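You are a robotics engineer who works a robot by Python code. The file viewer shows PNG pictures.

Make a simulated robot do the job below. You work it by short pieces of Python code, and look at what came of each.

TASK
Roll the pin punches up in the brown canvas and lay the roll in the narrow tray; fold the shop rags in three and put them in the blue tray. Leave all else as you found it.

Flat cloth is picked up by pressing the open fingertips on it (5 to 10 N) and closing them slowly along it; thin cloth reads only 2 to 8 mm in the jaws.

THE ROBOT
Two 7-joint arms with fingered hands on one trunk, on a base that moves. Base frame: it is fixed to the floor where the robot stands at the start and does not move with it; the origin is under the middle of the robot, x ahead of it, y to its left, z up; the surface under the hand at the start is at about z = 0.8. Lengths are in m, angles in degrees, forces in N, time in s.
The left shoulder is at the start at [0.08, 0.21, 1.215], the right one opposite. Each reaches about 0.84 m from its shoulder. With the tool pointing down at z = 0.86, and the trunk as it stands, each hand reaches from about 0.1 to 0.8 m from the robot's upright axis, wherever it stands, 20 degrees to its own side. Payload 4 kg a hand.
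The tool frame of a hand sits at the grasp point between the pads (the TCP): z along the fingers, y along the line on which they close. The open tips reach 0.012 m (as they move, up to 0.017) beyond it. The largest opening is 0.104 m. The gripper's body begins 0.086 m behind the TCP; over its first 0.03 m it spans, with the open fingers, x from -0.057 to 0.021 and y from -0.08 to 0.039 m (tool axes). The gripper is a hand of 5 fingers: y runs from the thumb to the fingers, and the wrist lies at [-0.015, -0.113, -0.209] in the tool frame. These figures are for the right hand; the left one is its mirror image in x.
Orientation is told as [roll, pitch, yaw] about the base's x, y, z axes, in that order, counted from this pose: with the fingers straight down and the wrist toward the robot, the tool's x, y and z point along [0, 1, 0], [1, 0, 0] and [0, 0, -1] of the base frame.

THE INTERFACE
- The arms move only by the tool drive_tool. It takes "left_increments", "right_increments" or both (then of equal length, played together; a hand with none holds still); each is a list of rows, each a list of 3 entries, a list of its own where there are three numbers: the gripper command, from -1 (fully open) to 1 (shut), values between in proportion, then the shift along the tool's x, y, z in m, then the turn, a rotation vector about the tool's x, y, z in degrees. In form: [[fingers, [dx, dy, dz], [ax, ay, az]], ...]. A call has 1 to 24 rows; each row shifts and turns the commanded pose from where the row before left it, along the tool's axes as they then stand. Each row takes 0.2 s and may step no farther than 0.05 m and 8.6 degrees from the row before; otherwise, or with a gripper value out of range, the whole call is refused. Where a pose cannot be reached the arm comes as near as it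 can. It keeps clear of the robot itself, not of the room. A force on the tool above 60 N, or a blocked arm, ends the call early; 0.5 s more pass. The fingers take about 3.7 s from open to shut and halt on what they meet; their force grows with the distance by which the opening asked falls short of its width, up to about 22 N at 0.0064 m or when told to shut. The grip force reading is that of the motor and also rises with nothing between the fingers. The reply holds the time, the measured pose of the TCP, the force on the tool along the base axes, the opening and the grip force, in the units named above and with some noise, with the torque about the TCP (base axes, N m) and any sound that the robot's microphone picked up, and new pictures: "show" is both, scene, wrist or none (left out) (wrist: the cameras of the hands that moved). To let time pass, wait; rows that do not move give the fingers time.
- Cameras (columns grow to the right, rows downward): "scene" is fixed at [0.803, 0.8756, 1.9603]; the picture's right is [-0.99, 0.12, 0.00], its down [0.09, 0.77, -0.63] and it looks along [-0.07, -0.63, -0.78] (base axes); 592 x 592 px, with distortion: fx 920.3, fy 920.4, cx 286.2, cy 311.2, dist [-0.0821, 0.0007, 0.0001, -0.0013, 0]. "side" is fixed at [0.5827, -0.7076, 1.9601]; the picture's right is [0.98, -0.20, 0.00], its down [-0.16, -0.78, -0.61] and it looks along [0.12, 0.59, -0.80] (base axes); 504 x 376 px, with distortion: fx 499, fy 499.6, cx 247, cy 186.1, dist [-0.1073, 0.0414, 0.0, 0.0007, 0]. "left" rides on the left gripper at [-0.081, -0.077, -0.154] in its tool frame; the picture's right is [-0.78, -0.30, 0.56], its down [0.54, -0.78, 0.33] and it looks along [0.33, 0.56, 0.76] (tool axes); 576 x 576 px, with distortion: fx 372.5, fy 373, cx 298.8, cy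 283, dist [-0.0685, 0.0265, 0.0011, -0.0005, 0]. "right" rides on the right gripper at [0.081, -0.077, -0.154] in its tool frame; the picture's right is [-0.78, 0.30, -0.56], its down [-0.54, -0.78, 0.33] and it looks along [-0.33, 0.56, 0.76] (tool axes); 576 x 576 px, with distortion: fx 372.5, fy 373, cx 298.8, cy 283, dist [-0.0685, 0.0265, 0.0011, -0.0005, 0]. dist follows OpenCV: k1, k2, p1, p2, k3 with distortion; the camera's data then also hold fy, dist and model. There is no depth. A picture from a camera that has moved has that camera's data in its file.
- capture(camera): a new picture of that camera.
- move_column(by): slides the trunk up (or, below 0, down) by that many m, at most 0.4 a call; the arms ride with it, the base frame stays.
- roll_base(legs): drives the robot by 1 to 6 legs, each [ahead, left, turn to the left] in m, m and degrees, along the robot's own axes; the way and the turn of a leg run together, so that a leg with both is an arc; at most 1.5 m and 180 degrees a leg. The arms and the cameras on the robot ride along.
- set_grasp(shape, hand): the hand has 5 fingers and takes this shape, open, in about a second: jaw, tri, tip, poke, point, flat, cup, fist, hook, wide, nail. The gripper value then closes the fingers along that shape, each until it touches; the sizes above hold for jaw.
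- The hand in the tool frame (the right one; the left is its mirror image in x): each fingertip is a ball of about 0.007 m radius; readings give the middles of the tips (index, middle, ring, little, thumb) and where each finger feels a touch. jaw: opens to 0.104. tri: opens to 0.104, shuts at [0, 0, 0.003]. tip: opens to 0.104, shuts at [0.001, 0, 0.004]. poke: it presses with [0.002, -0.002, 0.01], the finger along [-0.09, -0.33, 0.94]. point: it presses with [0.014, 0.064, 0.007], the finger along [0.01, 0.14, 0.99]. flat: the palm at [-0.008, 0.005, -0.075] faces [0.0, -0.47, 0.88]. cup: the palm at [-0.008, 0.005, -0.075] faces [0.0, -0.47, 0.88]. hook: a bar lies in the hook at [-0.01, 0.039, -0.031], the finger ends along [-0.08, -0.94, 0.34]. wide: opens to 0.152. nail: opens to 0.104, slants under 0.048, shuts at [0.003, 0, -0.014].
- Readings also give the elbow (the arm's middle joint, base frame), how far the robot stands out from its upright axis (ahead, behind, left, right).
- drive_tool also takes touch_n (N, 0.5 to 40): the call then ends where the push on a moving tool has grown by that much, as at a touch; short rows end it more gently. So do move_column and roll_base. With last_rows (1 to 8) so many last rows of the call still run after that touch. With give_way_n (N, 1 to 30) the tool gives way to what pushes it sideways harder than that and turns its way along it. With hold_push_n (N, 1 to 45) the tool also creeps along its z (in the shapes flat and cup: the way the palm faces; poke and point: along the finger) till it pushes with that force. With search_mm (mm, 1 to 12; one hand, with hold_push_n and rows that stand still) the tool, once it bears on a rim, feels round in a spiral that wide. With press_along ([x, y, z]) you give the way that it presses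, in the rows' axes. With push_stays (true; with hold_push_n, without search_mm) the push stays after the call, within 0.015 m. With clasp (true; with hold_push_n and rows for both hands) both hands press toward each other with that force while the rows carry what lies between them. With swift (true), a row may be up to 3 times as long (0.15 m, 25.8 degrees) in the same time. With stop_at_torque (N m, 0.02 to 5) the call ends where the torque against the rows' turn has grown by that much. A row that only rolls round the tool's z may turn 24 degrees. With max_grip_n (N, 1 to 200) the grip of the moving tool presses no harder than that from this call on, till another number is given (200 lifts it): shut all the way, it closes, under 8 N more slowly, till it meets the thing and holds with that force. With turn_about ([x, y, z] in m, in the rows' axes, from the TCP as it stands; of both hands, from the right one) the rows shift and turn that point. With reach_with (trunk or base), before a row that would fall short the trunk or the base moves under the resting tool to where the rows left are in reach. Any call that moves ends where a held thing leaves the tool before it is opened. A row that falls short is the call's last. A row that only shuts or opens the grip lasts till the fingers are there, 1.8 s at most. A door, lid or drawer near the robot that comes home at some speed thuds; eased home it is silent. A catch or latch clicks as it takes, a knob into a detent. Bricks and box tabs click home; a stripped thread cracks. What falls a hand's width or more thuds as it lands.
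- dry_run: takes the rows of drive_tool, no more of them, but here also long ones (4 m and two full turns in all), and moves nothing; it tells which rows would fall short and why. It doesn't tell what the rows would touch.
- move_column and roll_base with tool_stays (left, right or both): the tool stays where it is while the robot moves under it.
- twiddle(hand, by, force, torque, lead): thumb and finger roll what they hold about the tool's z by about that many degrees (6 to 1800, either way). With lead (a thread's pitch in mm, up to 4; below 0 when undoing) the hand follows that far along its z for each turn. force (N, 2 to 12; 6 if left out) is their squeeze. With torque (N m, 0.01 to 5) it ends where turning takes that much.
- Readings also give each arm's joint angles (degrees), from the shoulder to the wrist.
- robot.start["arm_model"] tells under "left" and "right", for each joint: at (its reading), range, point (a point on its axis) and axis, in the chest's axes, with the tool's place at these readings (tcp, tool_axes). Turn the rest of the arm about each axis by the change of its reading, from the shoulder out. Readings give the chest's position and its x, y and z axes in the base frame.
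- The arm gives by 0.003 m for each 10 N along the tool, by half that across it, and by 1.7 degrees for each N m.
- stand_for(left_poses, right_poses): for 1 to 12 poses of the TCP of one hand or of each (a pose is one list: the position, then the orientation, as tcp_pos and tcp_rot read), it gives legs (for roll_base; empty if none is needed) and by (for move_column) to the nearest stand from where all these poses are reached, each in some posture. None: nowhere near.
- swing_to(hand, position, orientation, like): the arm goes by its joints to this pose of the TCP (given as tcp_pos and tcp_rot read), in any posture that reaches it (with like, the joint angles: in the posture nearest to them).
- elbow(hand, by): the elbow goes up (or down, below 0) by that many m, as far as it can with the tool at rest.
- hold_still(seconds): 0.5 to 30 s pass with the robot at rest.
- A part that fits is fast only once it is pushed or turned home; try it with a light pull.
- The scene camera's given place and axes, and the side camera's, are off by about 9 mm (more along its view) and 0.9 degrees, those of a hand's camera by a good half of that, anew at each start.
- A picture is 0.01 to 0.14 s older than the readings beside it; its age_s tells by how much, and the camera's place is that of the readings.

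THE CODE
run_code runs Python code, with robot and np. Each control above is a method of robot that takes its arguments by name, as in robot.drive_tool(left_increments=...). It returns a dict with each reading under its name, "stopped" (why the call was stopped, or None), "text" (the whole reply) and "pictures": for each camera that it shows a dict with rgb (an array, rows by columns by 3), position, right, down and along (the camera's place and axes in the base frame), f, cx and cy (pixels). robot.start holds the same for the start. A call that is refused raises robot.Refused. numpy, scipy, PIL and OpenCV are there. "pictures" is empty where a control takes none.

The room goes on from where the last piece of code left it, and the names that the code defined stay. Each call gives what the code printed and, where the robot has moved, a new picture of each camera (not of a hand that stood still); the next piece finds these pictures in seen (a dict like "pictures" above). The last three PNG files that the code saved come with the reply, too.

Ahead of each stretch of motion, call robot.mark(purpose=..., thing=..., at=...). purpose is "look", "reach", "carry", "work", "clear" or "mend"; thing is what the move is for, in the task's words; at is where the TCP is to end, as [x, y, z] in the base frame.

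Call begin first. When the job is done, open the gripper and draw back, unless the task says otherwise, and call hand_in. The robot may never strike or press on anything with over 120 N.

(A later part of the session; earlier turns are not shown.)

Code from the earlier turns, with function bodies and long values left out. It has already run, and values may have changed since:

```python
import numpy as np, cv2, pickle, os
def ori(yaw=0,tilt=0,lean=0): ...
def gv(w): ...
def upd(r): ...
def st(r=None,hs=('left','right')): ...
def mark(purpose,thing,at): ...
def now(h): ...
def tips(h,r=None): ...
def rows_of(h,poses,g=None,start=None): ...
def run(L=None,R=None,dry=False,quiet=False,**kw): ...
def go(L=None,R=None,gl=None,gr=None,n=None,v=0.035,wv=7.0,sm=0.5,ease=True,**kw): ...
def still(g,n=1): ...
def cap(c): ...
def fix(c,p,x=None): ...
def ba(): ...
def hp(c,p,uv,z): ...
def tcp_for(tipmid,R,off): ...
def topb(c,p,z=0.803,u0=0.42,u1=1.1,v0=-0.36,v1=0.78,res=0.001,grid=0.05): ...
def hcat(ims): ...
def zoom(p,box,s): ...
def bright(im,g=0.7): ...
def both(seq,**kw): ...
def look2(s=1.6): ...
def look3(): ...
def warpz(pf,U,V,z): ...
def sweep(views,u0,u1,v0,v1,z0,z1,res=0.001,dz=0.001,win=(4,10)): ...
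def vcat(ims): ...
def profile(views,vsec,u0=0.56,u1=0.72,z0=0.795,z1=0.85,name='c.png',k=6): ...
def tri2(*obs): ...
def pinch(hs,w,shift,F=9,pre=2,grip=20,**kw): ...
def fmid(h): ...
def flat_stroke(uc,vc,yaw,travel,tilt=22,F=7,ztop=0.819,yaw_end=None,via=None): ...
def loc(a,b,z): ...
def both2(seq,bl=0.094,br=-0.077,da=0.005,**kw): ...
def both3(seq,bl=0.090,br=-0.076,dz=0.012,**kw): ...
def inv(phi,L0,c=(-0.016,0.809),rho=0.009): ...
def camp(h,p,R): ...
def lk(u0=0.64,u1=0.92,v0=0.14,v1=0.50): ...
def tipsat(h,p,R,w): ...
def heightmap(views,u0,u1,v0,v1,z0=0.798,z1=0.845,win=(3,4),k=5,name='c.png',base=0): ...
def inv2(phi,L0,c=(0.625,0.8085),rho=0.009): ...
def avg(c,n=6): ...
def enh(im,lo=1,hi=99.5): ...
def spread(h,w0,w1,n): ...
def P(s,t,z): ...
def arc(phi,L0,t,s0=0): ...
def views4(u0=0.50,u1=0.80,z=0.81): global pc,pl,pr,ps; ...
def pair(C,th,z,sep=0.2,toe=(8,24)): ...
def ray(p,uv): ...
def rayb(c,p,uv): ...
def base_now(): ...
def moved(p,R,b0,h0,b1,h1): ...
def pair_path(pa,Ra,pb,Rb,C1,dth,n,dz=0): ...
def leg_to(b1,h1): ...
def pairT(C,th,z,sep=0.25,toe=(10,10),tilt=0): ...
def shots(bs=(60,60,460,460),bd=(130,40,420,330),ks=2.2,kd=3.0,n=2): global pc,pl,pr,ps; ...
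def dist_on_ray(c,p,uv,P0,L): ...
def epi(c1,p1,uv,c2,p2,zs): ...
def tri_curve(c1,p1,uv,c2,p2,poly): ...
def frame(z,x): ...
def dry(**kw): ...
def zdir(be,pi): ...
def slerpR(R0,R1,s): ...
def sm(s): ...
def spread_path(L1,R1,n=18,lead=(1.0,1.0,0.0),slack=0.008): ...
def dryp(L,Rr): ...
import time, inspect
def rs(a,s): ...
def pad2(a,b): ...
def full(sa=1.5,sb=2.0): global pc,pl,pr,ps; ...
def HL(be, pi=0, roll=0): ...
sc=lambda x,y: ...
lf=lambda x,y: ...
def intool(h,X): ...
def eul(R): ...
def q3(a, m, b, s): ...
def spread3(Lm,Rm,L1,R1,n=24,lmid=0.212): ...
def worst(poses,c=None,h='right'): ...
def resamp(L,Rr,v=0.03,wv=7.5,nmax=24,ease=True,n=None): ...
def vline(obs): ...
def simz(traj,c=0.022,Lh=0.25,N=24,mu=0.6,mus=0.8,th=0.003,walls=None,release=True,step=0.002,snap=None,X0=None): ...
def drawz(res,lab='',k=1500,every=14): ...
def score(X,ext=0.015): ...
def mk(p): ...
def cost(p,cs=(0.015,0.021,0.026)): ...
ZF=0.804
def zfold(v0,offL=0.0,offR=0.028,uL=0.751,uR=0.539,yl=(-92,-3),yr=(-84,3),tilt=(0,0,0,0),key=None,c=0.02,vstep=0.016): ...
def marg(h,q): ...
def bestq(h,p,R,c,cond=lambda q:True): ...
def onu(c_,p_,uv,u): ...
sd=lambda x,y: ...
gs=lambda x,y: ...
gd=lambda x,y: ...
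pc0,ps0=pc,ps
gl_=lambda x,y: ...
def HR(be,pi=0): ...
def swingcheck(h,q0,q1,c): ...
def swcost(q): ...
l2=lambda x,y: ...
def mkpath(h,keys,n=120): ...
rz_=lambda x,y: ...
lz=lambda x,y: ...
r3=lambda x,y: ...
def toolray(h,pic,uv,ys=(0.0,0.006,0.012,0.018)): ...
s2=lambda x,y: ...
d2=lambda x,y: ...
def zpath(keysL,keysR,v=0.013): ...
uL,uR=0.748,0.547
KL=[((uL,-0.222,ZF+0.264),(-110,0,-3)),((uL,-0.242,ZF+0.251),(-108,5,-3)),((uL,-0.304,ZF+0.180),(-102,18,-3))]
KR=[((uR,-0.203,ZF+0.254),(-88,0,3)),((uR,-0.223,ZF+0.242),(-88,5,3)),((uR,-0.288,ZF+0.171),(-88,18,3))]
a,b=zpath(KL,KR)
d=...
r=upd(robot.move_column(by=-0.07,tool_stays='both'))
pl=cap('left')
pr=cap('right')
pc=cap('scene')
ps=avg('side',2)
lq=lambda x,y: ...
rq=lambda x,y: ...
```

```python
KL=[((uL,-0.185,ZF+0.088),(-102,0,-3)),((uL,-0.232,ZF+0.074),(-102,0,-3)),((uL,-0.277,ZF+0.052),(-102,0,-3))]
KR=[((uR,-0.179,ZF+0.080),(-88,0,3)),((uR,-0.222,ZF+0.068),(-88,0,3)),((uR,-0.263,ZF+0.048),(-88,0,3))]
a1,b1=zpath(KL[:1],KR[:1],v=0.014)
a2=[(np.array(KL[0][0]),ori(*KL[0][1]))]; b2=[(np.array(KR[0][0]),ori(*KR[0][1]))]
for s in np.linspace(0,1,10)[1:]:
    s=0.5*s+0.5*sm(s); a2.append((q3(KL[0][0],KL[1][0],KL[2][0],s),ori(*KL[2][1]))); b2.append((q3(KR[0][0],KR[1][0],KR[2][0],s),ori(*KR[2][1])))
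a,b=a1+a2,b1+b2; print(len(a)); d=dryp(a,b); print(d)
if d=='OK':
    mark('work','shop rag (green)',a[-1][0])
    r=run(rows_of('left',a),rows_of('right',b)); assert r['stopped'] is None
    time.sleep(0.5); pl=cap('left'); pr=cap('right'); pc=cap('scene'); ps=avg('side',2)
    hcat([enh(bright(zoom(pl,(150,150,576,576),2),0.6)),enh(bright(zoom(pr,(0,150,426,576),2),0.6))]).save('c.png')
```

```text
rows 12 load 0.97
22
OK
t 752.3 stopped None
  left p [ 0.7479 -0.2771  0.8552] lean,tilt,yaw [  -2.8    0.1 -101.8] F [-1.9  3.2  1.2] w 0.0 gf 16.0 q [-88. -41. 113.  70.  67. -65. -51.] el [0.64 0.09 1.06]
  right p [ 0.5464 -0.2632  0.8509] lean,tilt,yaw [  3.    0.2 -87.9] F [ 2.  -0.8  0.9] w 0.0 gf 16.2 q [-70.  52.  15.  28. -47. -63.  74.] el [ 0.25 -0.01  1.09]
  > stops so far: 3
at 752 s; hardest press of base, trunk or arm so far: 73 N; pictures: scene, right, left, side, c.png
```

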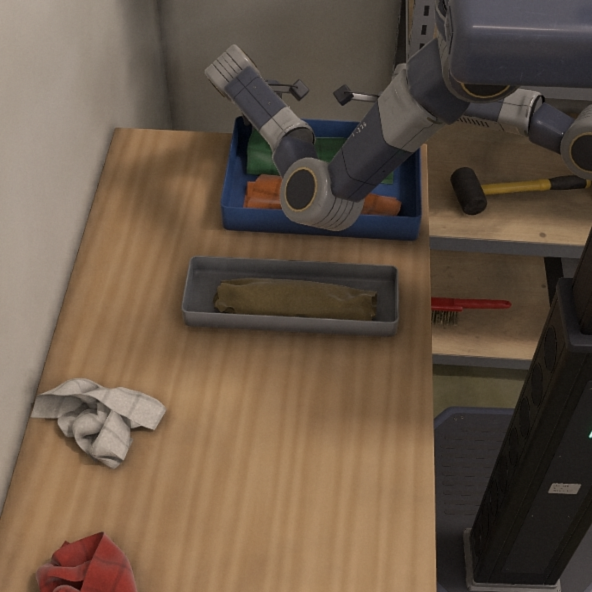

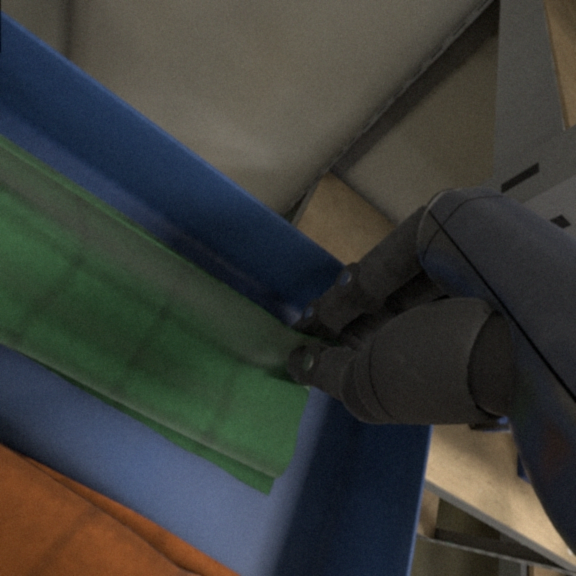

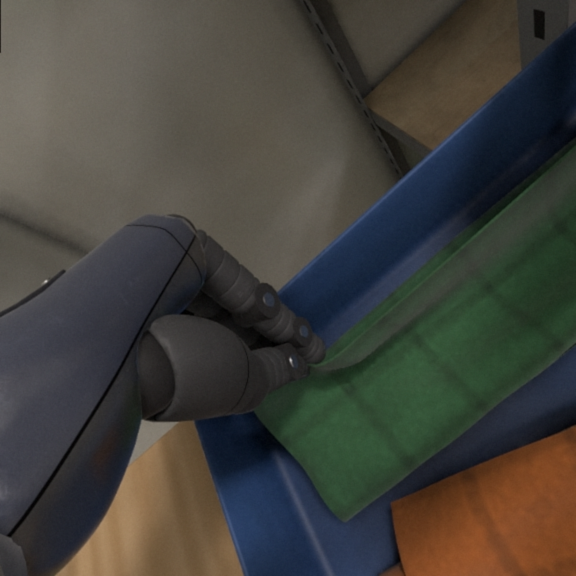

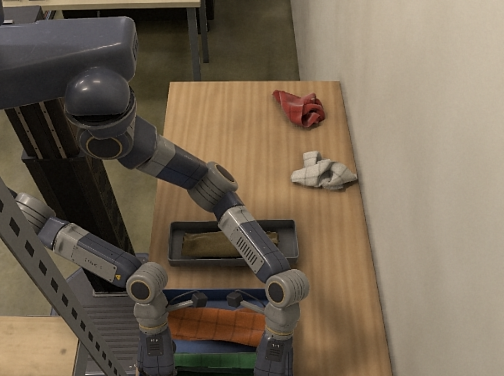

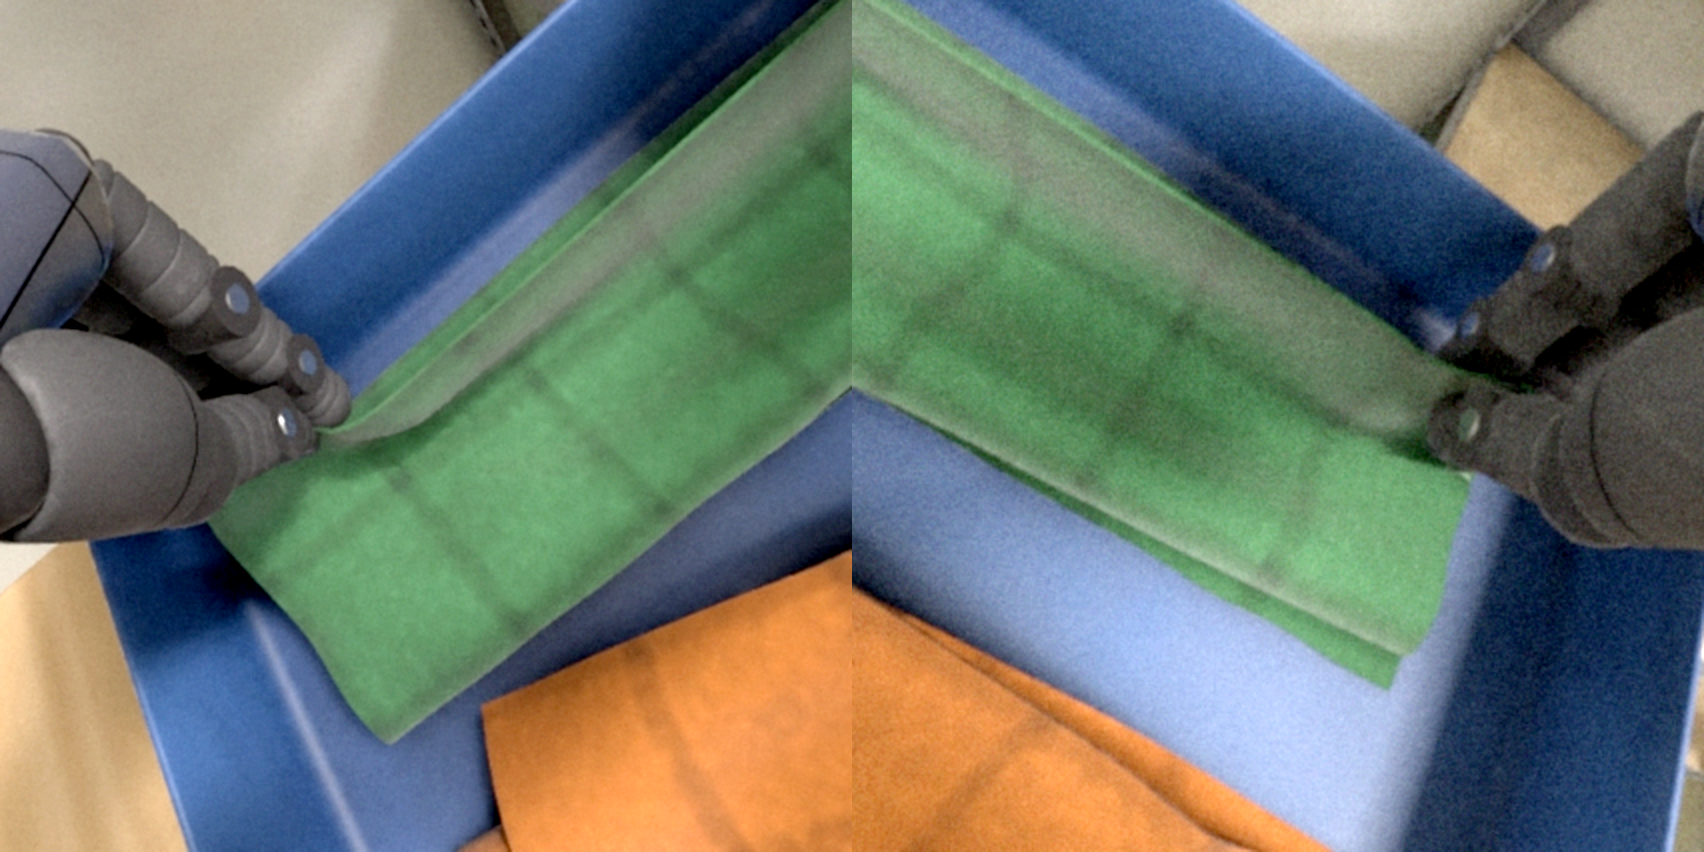

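```python
(pa,Ra),(pb,Rb)=now('left'),now('right')
mark('clear','shop rag (green)',pa+[0,0.02,0.10])
r=go(L=[(pa+[0,-0.004,0.0],Ra)],R=[(pb+[0,-0.006,0.0],Rb)],gl=gv(0.018),gr=gv(0.02),n=5); assert r['stopped'] is None
r=go(L=[(pa+[0,-0.008,0.02],Ra),(pa+[0,0.0,0.06],Ra),(pa+[0,0.035,0.10],Ra)],R=[(pb+[0,-0.011,0.02],Rb),(pb+[0,0.0,0.06],Rb),(pb+[0,0.035,0.10],Rb)],n=8); assert r['stopped'] is None
time.sleep(0.5); pl=cap('left'); pr=cap('right'); pc=cap('scene'); ps=avg('side',2)
hcat([enh(topb('left',pl,0.815,0.46,0.83,-0.32,-0.05,0.0005,0.05)),enh(topb('right',pr,0.815,0.46,0.83,-0.32,-0.05,0.0005,0.05))]).save('c.png')
```

```text
t 754.3 stopped None
  left p [ 0.7483 -0.2807  0.8556] lean,tilt,yaw [  -2.8    0.2 -101.8] F [-1.3  3.4  0.9] w 0.0192 gf 0.0 q [-89. -41. 113.  69.  67. -64. -51.] el [0.64 0.09 1.06]
  right p [ 0.5472 -0.2683  0.8509] lean,tilt,yaw [  3.    0.2 -87.8] F [ 1.9 -0.7 -1. ] w 0.0208 gf 0.1 q [-69.  53.  14.  27. -47. -62.  75.] el [ 0.25 -0.02  1.1 ]
  > left_touch: [-, [0.014, 0.0392, -0.0047], -, -, -]
  > stops so far: 3
t 756.4 stopped None
  left p [ 0.7481 -0.2424  0.9546] lean,tilt,yaw [  -2.7    0.1 -101.8] F [-0.3  1.  -0.2] w 0.0197 gf 0.0 q [-81. -46. 115.  86.  69. -78. -42.] el [0.66 0.12 1.08]
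  right p [ 0.5455 -0.2292  0.9515] lean,tilt,yaw [  3.    0.2 -87.9] F [ 1.6 -1.7  0.8] w 0.0208 gf 0.0 q [-77.  51.  17.  50. -45. -80.  64.] el [0.25 0.01 1.09]
  > stops so far: 3
at 756 s; hardest press of base, trunk or arm so far: 73 N; pictures: scene, right, left, side, c.png
```

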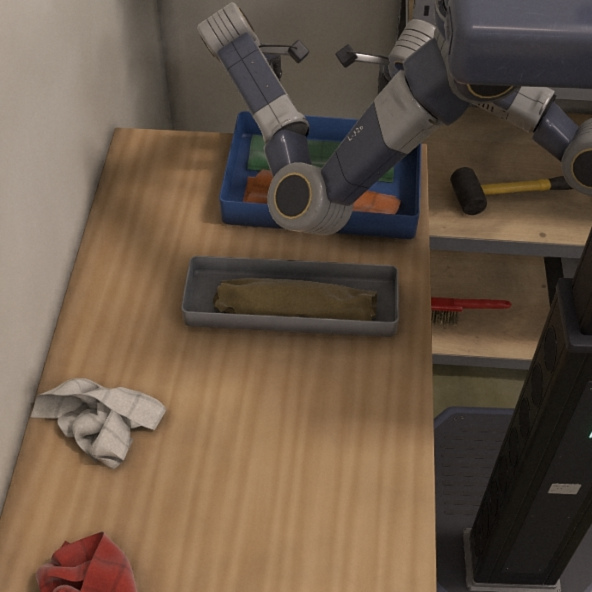

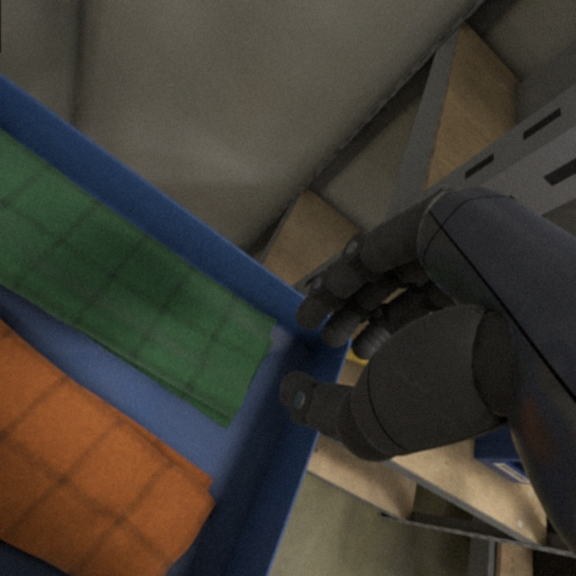

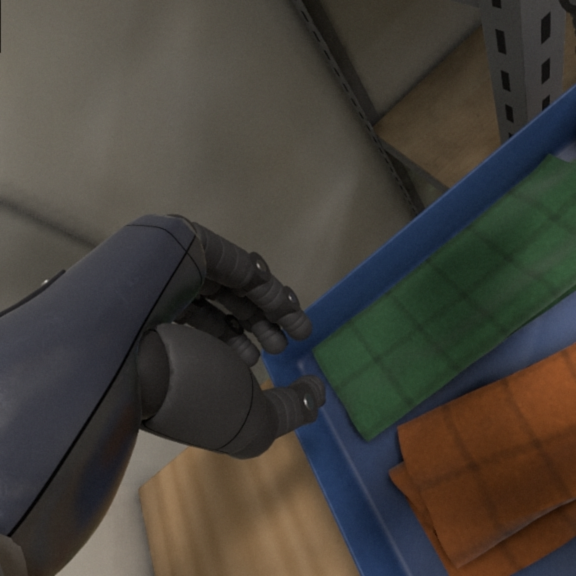

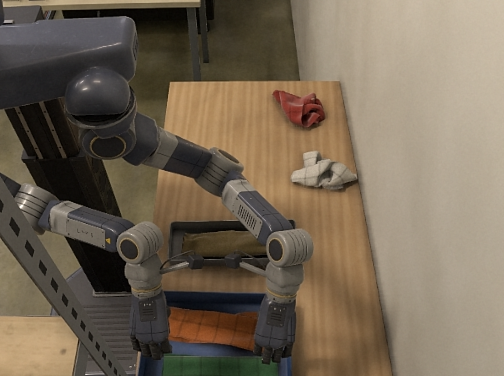

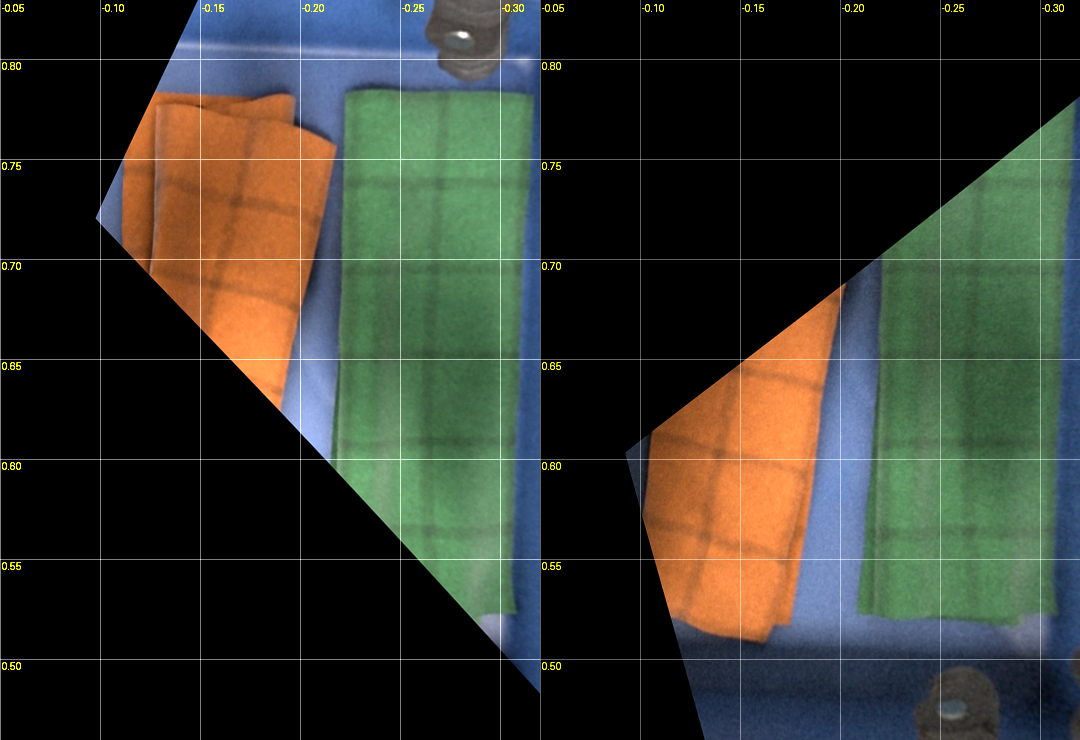

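```python
L=mkpath('left',[((0.85,0.0,1.0),(-55,10,0)),((0.86,0.24,0.98),(-10,12,0)),((0.85,0.37,0.945),(12,12,0))])
Rr=mkpath('right',[((0.50,-0.18,0.99),(-85,0,30)),((0.45,-0.14,1.0),(-80,0,68))])
L,Rr=resamp(L,Rr,v=0.04); d=dryp(L,Rr); print(d,worst(Rr).min().round(3))
if d=='OK':
    mark('reach','shop rag (white)',L[-1][0])
    r=run(rows_of('left',L,gv(0.03)),rows_of('right',Rr,gv(0.03))); assert r['stopped'] is None
    pl=avg('left',3); pc=avg('scene',2); ps=avg('side',2); enh(zoom(pl,(230,130,576,476),3.5)).save('c.png')
```

```text
rows 18 load 0.95
OK -0.245
t 761.1 stopped None
  left p [0.8516 0.3699 0.9457] lean,tilt,yaw [ 0.1 11.9 11.6] F [1.4 2.8 2.4] w 0.0305 gf 0.2 q [ -3. -34. 123.  85.  44. -57. -20.] el [0.44 0.22 1.04]
  right p [ 0.4511 -0.1395  0.9986] lean,tilt,yaw [ 68.1   0.1 -80.2] F [-1.4  3.   1.8] w 0.0289 gf 0.0 q [-86.  -9.  24. 107.  -4. -26.  84.] el [-0.03  0.07  1.  ]
  > stops so far: 3
at 761 s; hardest press of base, trunk or arm so far: 73 N; pictures: scene, right, left, side, c.png
```

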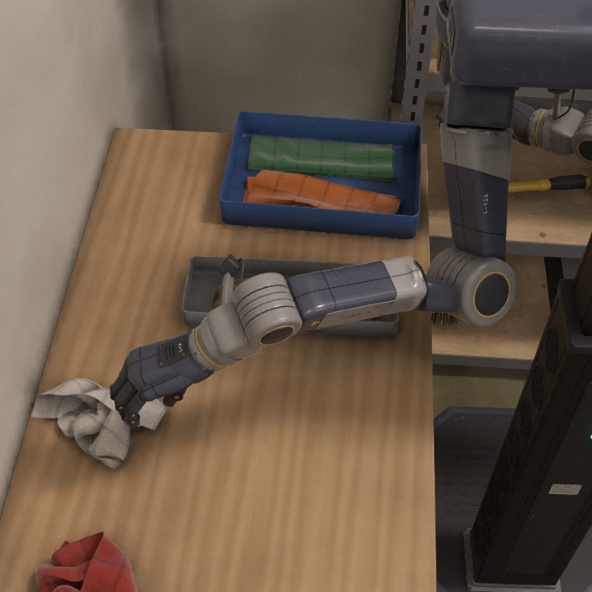

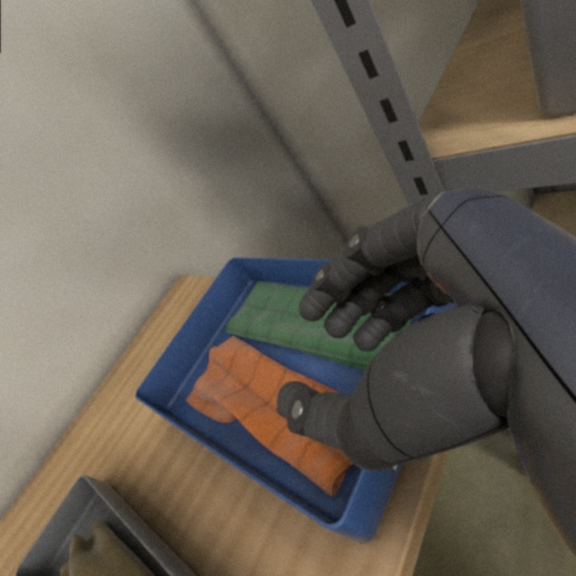

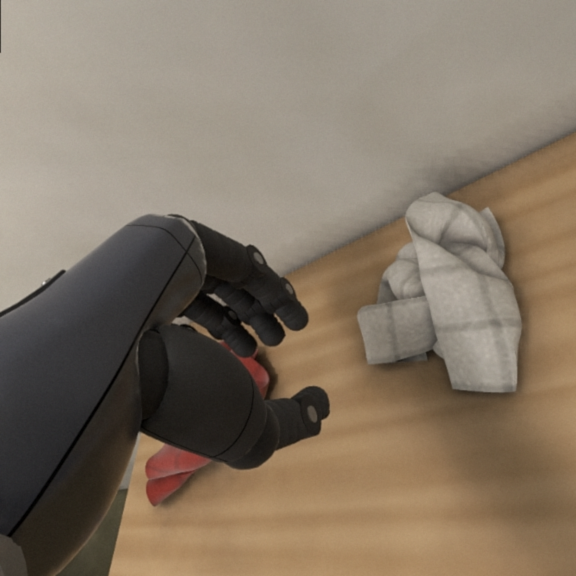

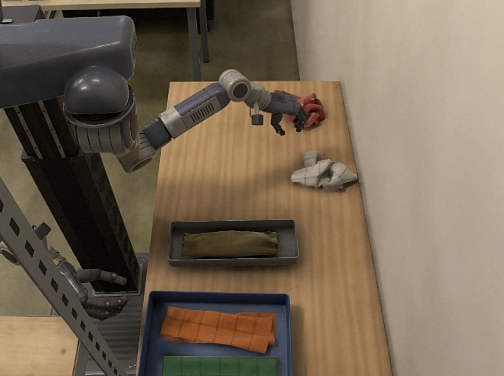

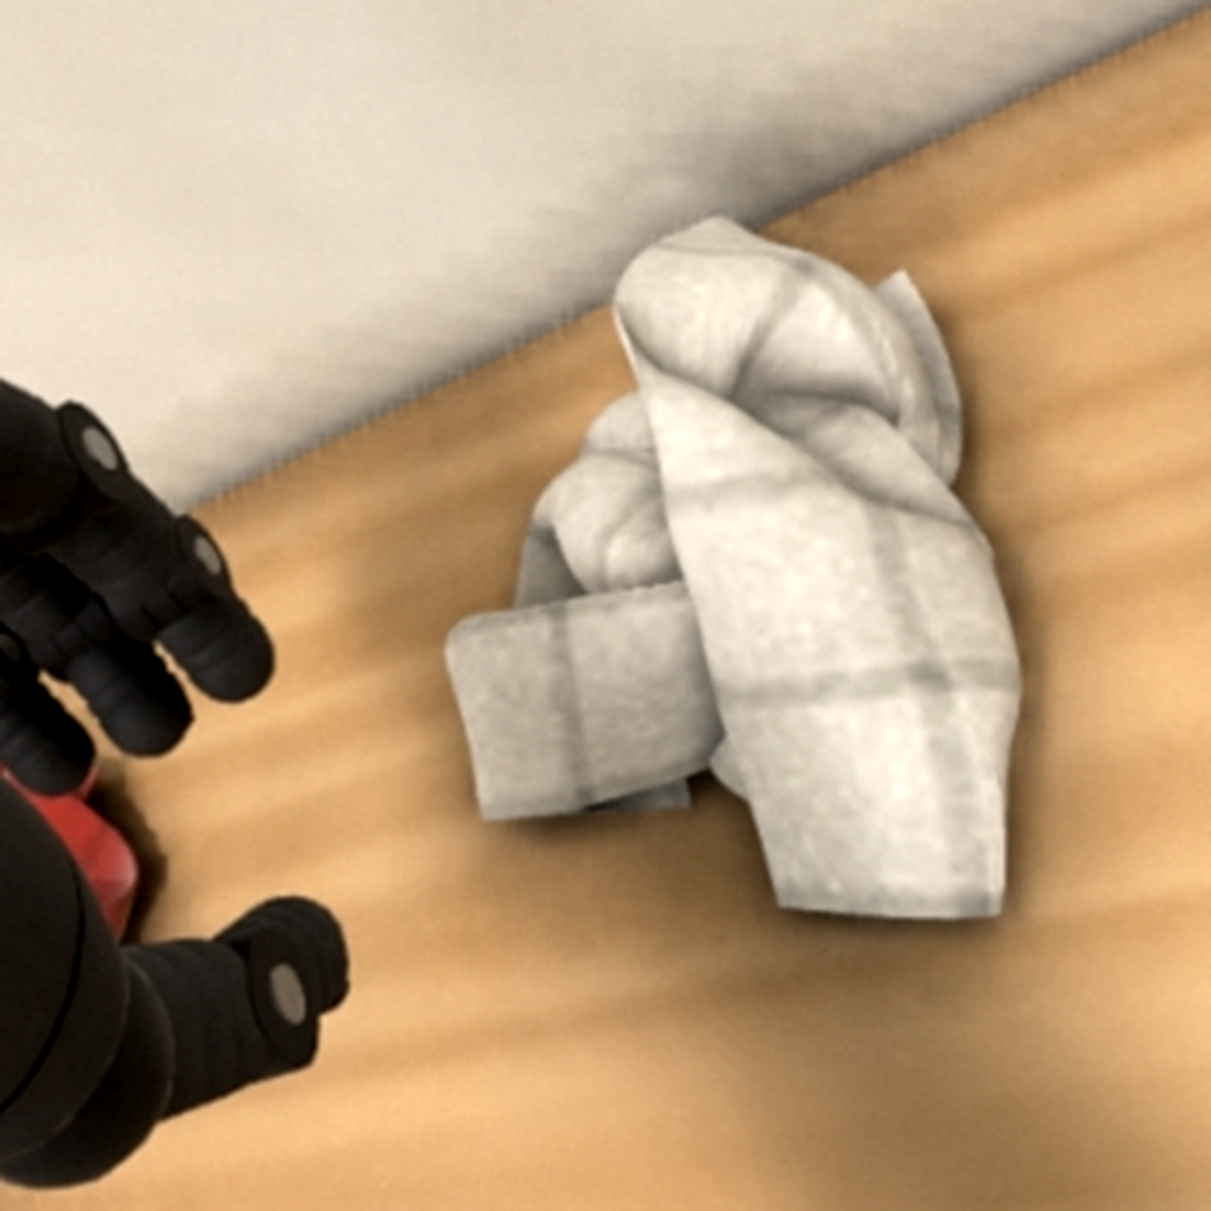

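```python
ws=lambda x,y:(20+x/6,365+y/6); wd=lambda x,y:(280+(x-930)/10,140+y/10); wl=lambda x,y:(230+x/3.5,130+y/3.5)
for nm,a,b in [('fold end',(481,820),(622,572)),('line@edge',(588,808),(655,495)),('W3',(690,808),(680,445)),('line far',(558,605),(500,378)),('fold far',(448,640),(425,505)),('flap end',(780,905),(803,392)),('flap end2',(1001,913),(875,265)),('flap l1',(725,700),(657,312))]:
    print(nm,tri2(('left',pl,wl(*a)),('scene',pc0,ws(*b))))
print([tri_curve('left',pl,wl(*q),'scene',pc0,[ws(622,572),ws(655,495),ws(662,420),ws(660,380),ws(610,310)]) for q in [(530,818),(650,783),(705,765)]])
hcat([enh(zoom(pc0,(70,400,150,475),11)),enh(zoom(pl,(345,280,465,385),8))]).save('c.png')
```

```text
fold end (array([0.9036, 0.3933, 0.8181]), [0.0, 0.0])
line@edge (array([0.9007, 0.3688, 0.8124]), [0.0001, 0.0001])
W3 (array([0.8989, 0.3488, 0.8018]), [0.0004, 0.0004])
line far (array([0.9363, 0.3558, 0.8409]), [0.0001, 0.0001])
fold far (array([0.9475, 0.388 , 0.8327]), [0.0023, 0.0023])
flap end (array([0.8705, 0.3341, 0.8056]), [0.0003, 0.0003])
flap end2 (array([0.8589, 0.2948, 0.8027]), [0.0003, 0.0003])
flap l1 (array([0.9051, 0.3282, 0.83  ]), [0.0007, 0.0007])
[(0.0, array([0.9066, 0.3863, 0.8054])), (0.0002, array([0.902 , 0.3533, 0.8124])), (0.0002, array([0.9044, 0.3415, 0.8078]))]
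at 761 s; hardest press of base, trunk or arm so far: 73 N; pictures: c.png
```

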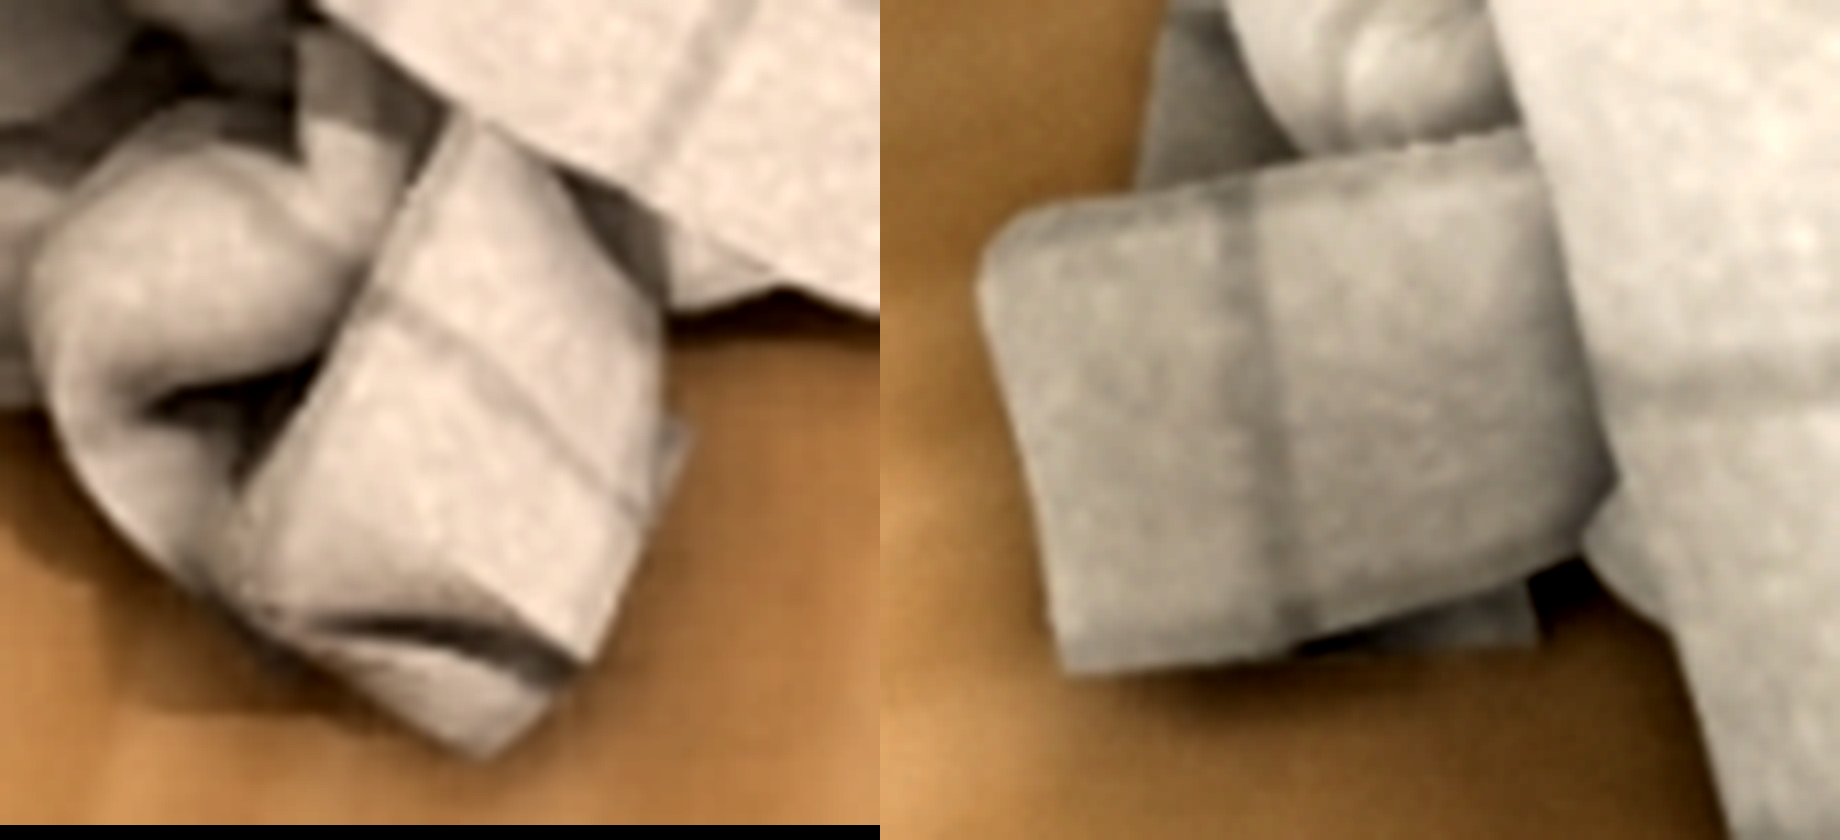

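```python
T=([0.845,0.375,0.865],ori(5,25,0)); print(dry(L=[T]))
mark('reach','shop rag (white)',T[0])
r=go(L=[T],v=0.02); assert r['stopped'] is None
pl=avg('left',3); pc=avg('scene',2); enh(zoom(pl,(290,150,576,480),3.6)).save('c.png')
```

```text
OK
t 762.6 stopped None
  left p [0.8445 0.3747 0.865 ] lean,tilt,yaw [-0.2 25.1  5.3] F [0.  2.1 1. ] w 0.0305 gf 0.1 q [  5. -25. 121.  71.  74. -42. -64.] el [0.42 0.18 1.01]
  > stops so far: 3
at 763 s; hardest press of base, trunk or arm so far: 73 N; pictures: scene, left, side, c.png
```

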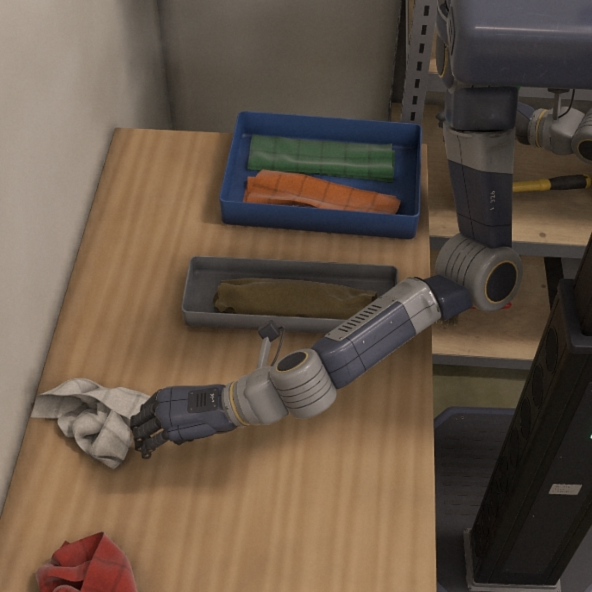

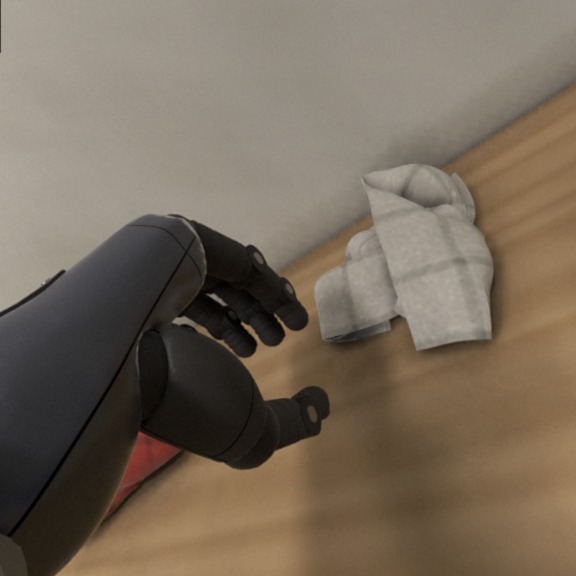

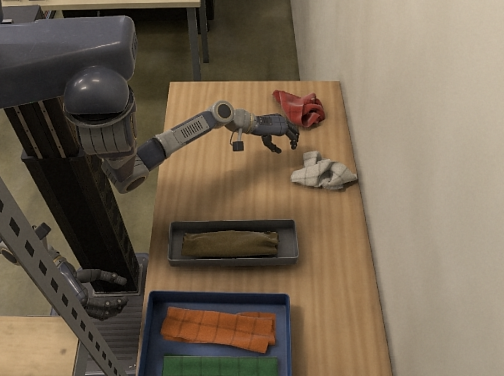

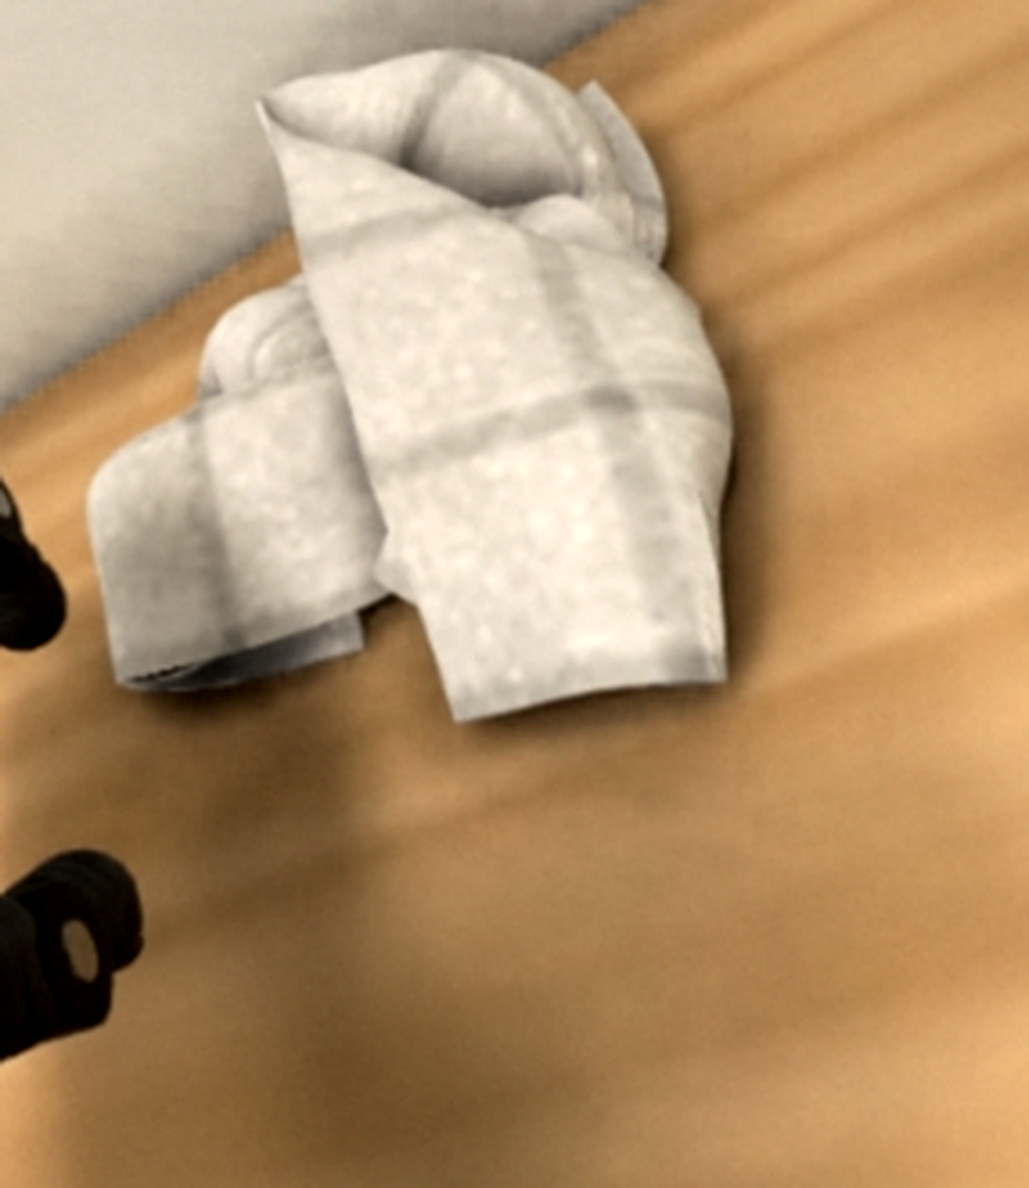

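```python
Rw=ori(-8,18,0); P1=np.array([0.8947,0.319,0.8222]); P2=np.array([0.8995,0.318,0.817])
mark('reach','shop rag (white)',P1)
r=go(L=[(P1+[-0.008,0.012,0.04],ori(-4,20,0)),(P1+[0,0,0.012],Rw),(P1,Rw)],gl=gv(0.032),v=0.016); assert r['stopped'] is None
print(tips('left').round(4))
pl=cap('left'); a=enh(zoom(pl,(200,230,460,480),3.2))
ps_=[(P1+(P2-P1)*s,Rw) for s in np.linspace(0,1,7)[1:]]
rows=rows_of('left',ps_,1.0); print([x[0] for x in rows])
r=run(rows+still(1.0,3),None,max_grip_n=16); assert r['stopped'] is None
pl=cap('left'); hcat([a,enh(zoom(pl,(200,230,460,480),3.2))]).save('c.png')
```

```text
t 764.6 stopped None
  left p [0.8951 0.3197 0.8226] lean,tilt,yaw [-0.  17.9 -8. ] F [-0.3  3.   1.9] w 0.0327 gf 0.0 q [-12. -33. 120.  58.  78. -42. -66.] el [0.46 0.22 1.03]
  > stops so far: 3
[[0.9169 0.3097 0.8264]
 [0.9195 0.327  0.8262]
 [0.9206 0.3442 0.8293]
 [0.9229 0.3587 0.842 ]
 [0.8739 0.3228 0.8129]]
[1.0, 1.0, 1.0, 1.0, 1.0, 1.0]
t 767.0 stopped None
  left p [0.8989 0.3178 0.8172] lean,tilt,yaw [ 0.1 17.9 -8. ] F [0.2 2.6 2.1] w 0.0 gf 13.0 q [-13. -33. 120.  57.  80. -40. -67.] el [0.47 0.22 1.03]
  > stops so far: 3
at 768 s; hardest press of base, trunk or arm so far: 73 N; pictures: scene, left, side, c.png
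```

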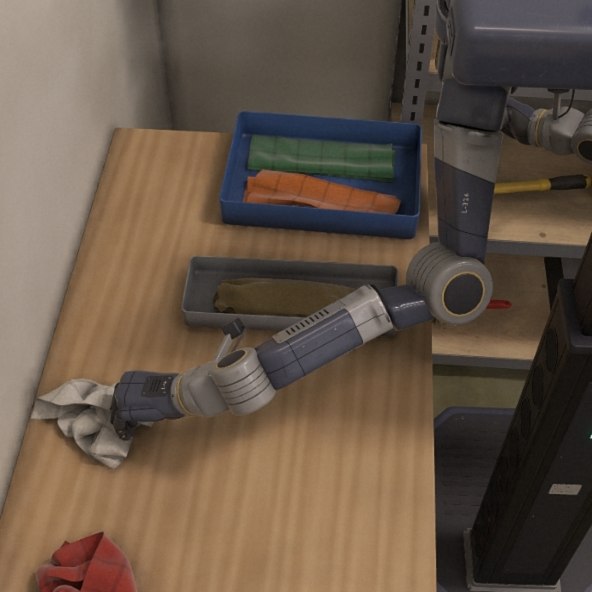

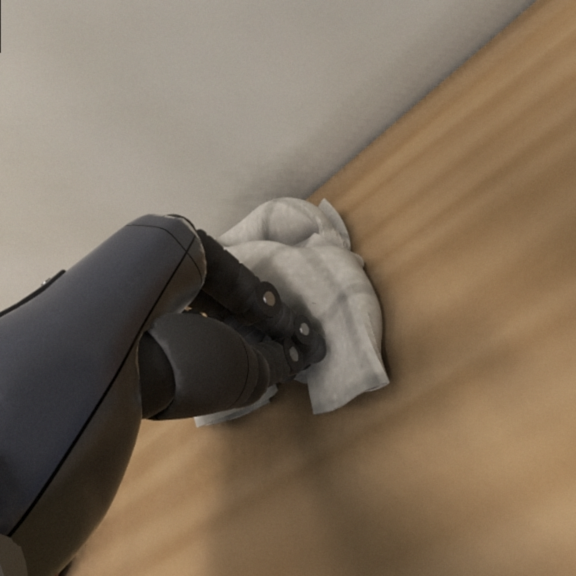

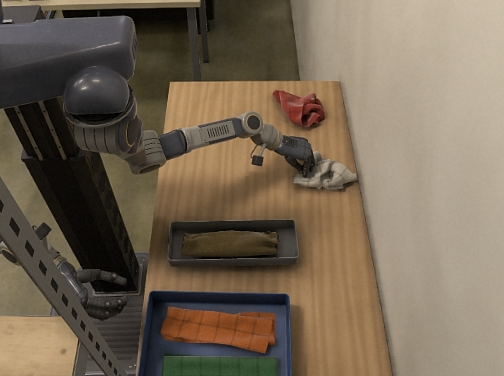

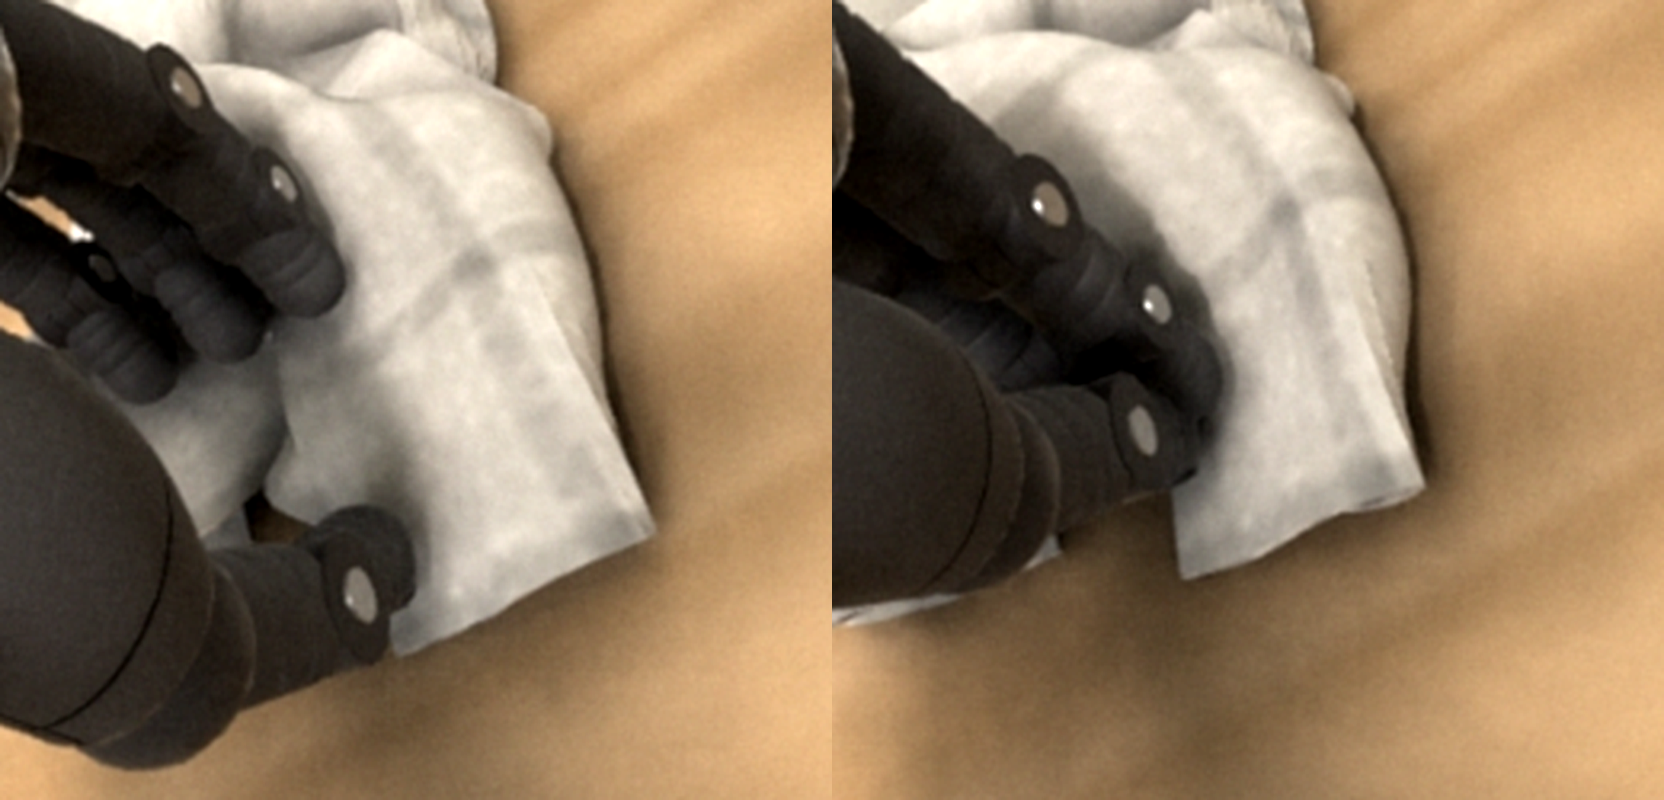

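```python
p,R=now('left'); mark('carry','shop rag (white)',p+[-0.005,0,0.035])
r=go(L=[(p+[-0.005,0,0.035],R)],n=4); assert r['stopped'] is None
pl=avg('left',2); enh(zoom(pl,(180,180,480,480),3.4)).save('c.png')
```

```text
t 769.9 stopped None
  left p [0.8946 0.3174 0.8514] lean,tilt,yaw [ 0.1 17.9 -8.1] F [-0.   4.1  0.6] w 0.0 gf 3.2 q [-10. -33. 120.  64.  73. -44. -59.] el [0.46 0.22 1.03]
  > stops so far: 3
at 770 s; hardest press of base, trunk or arm so far: 73 N; pictures: scene, left, side, c.png
```

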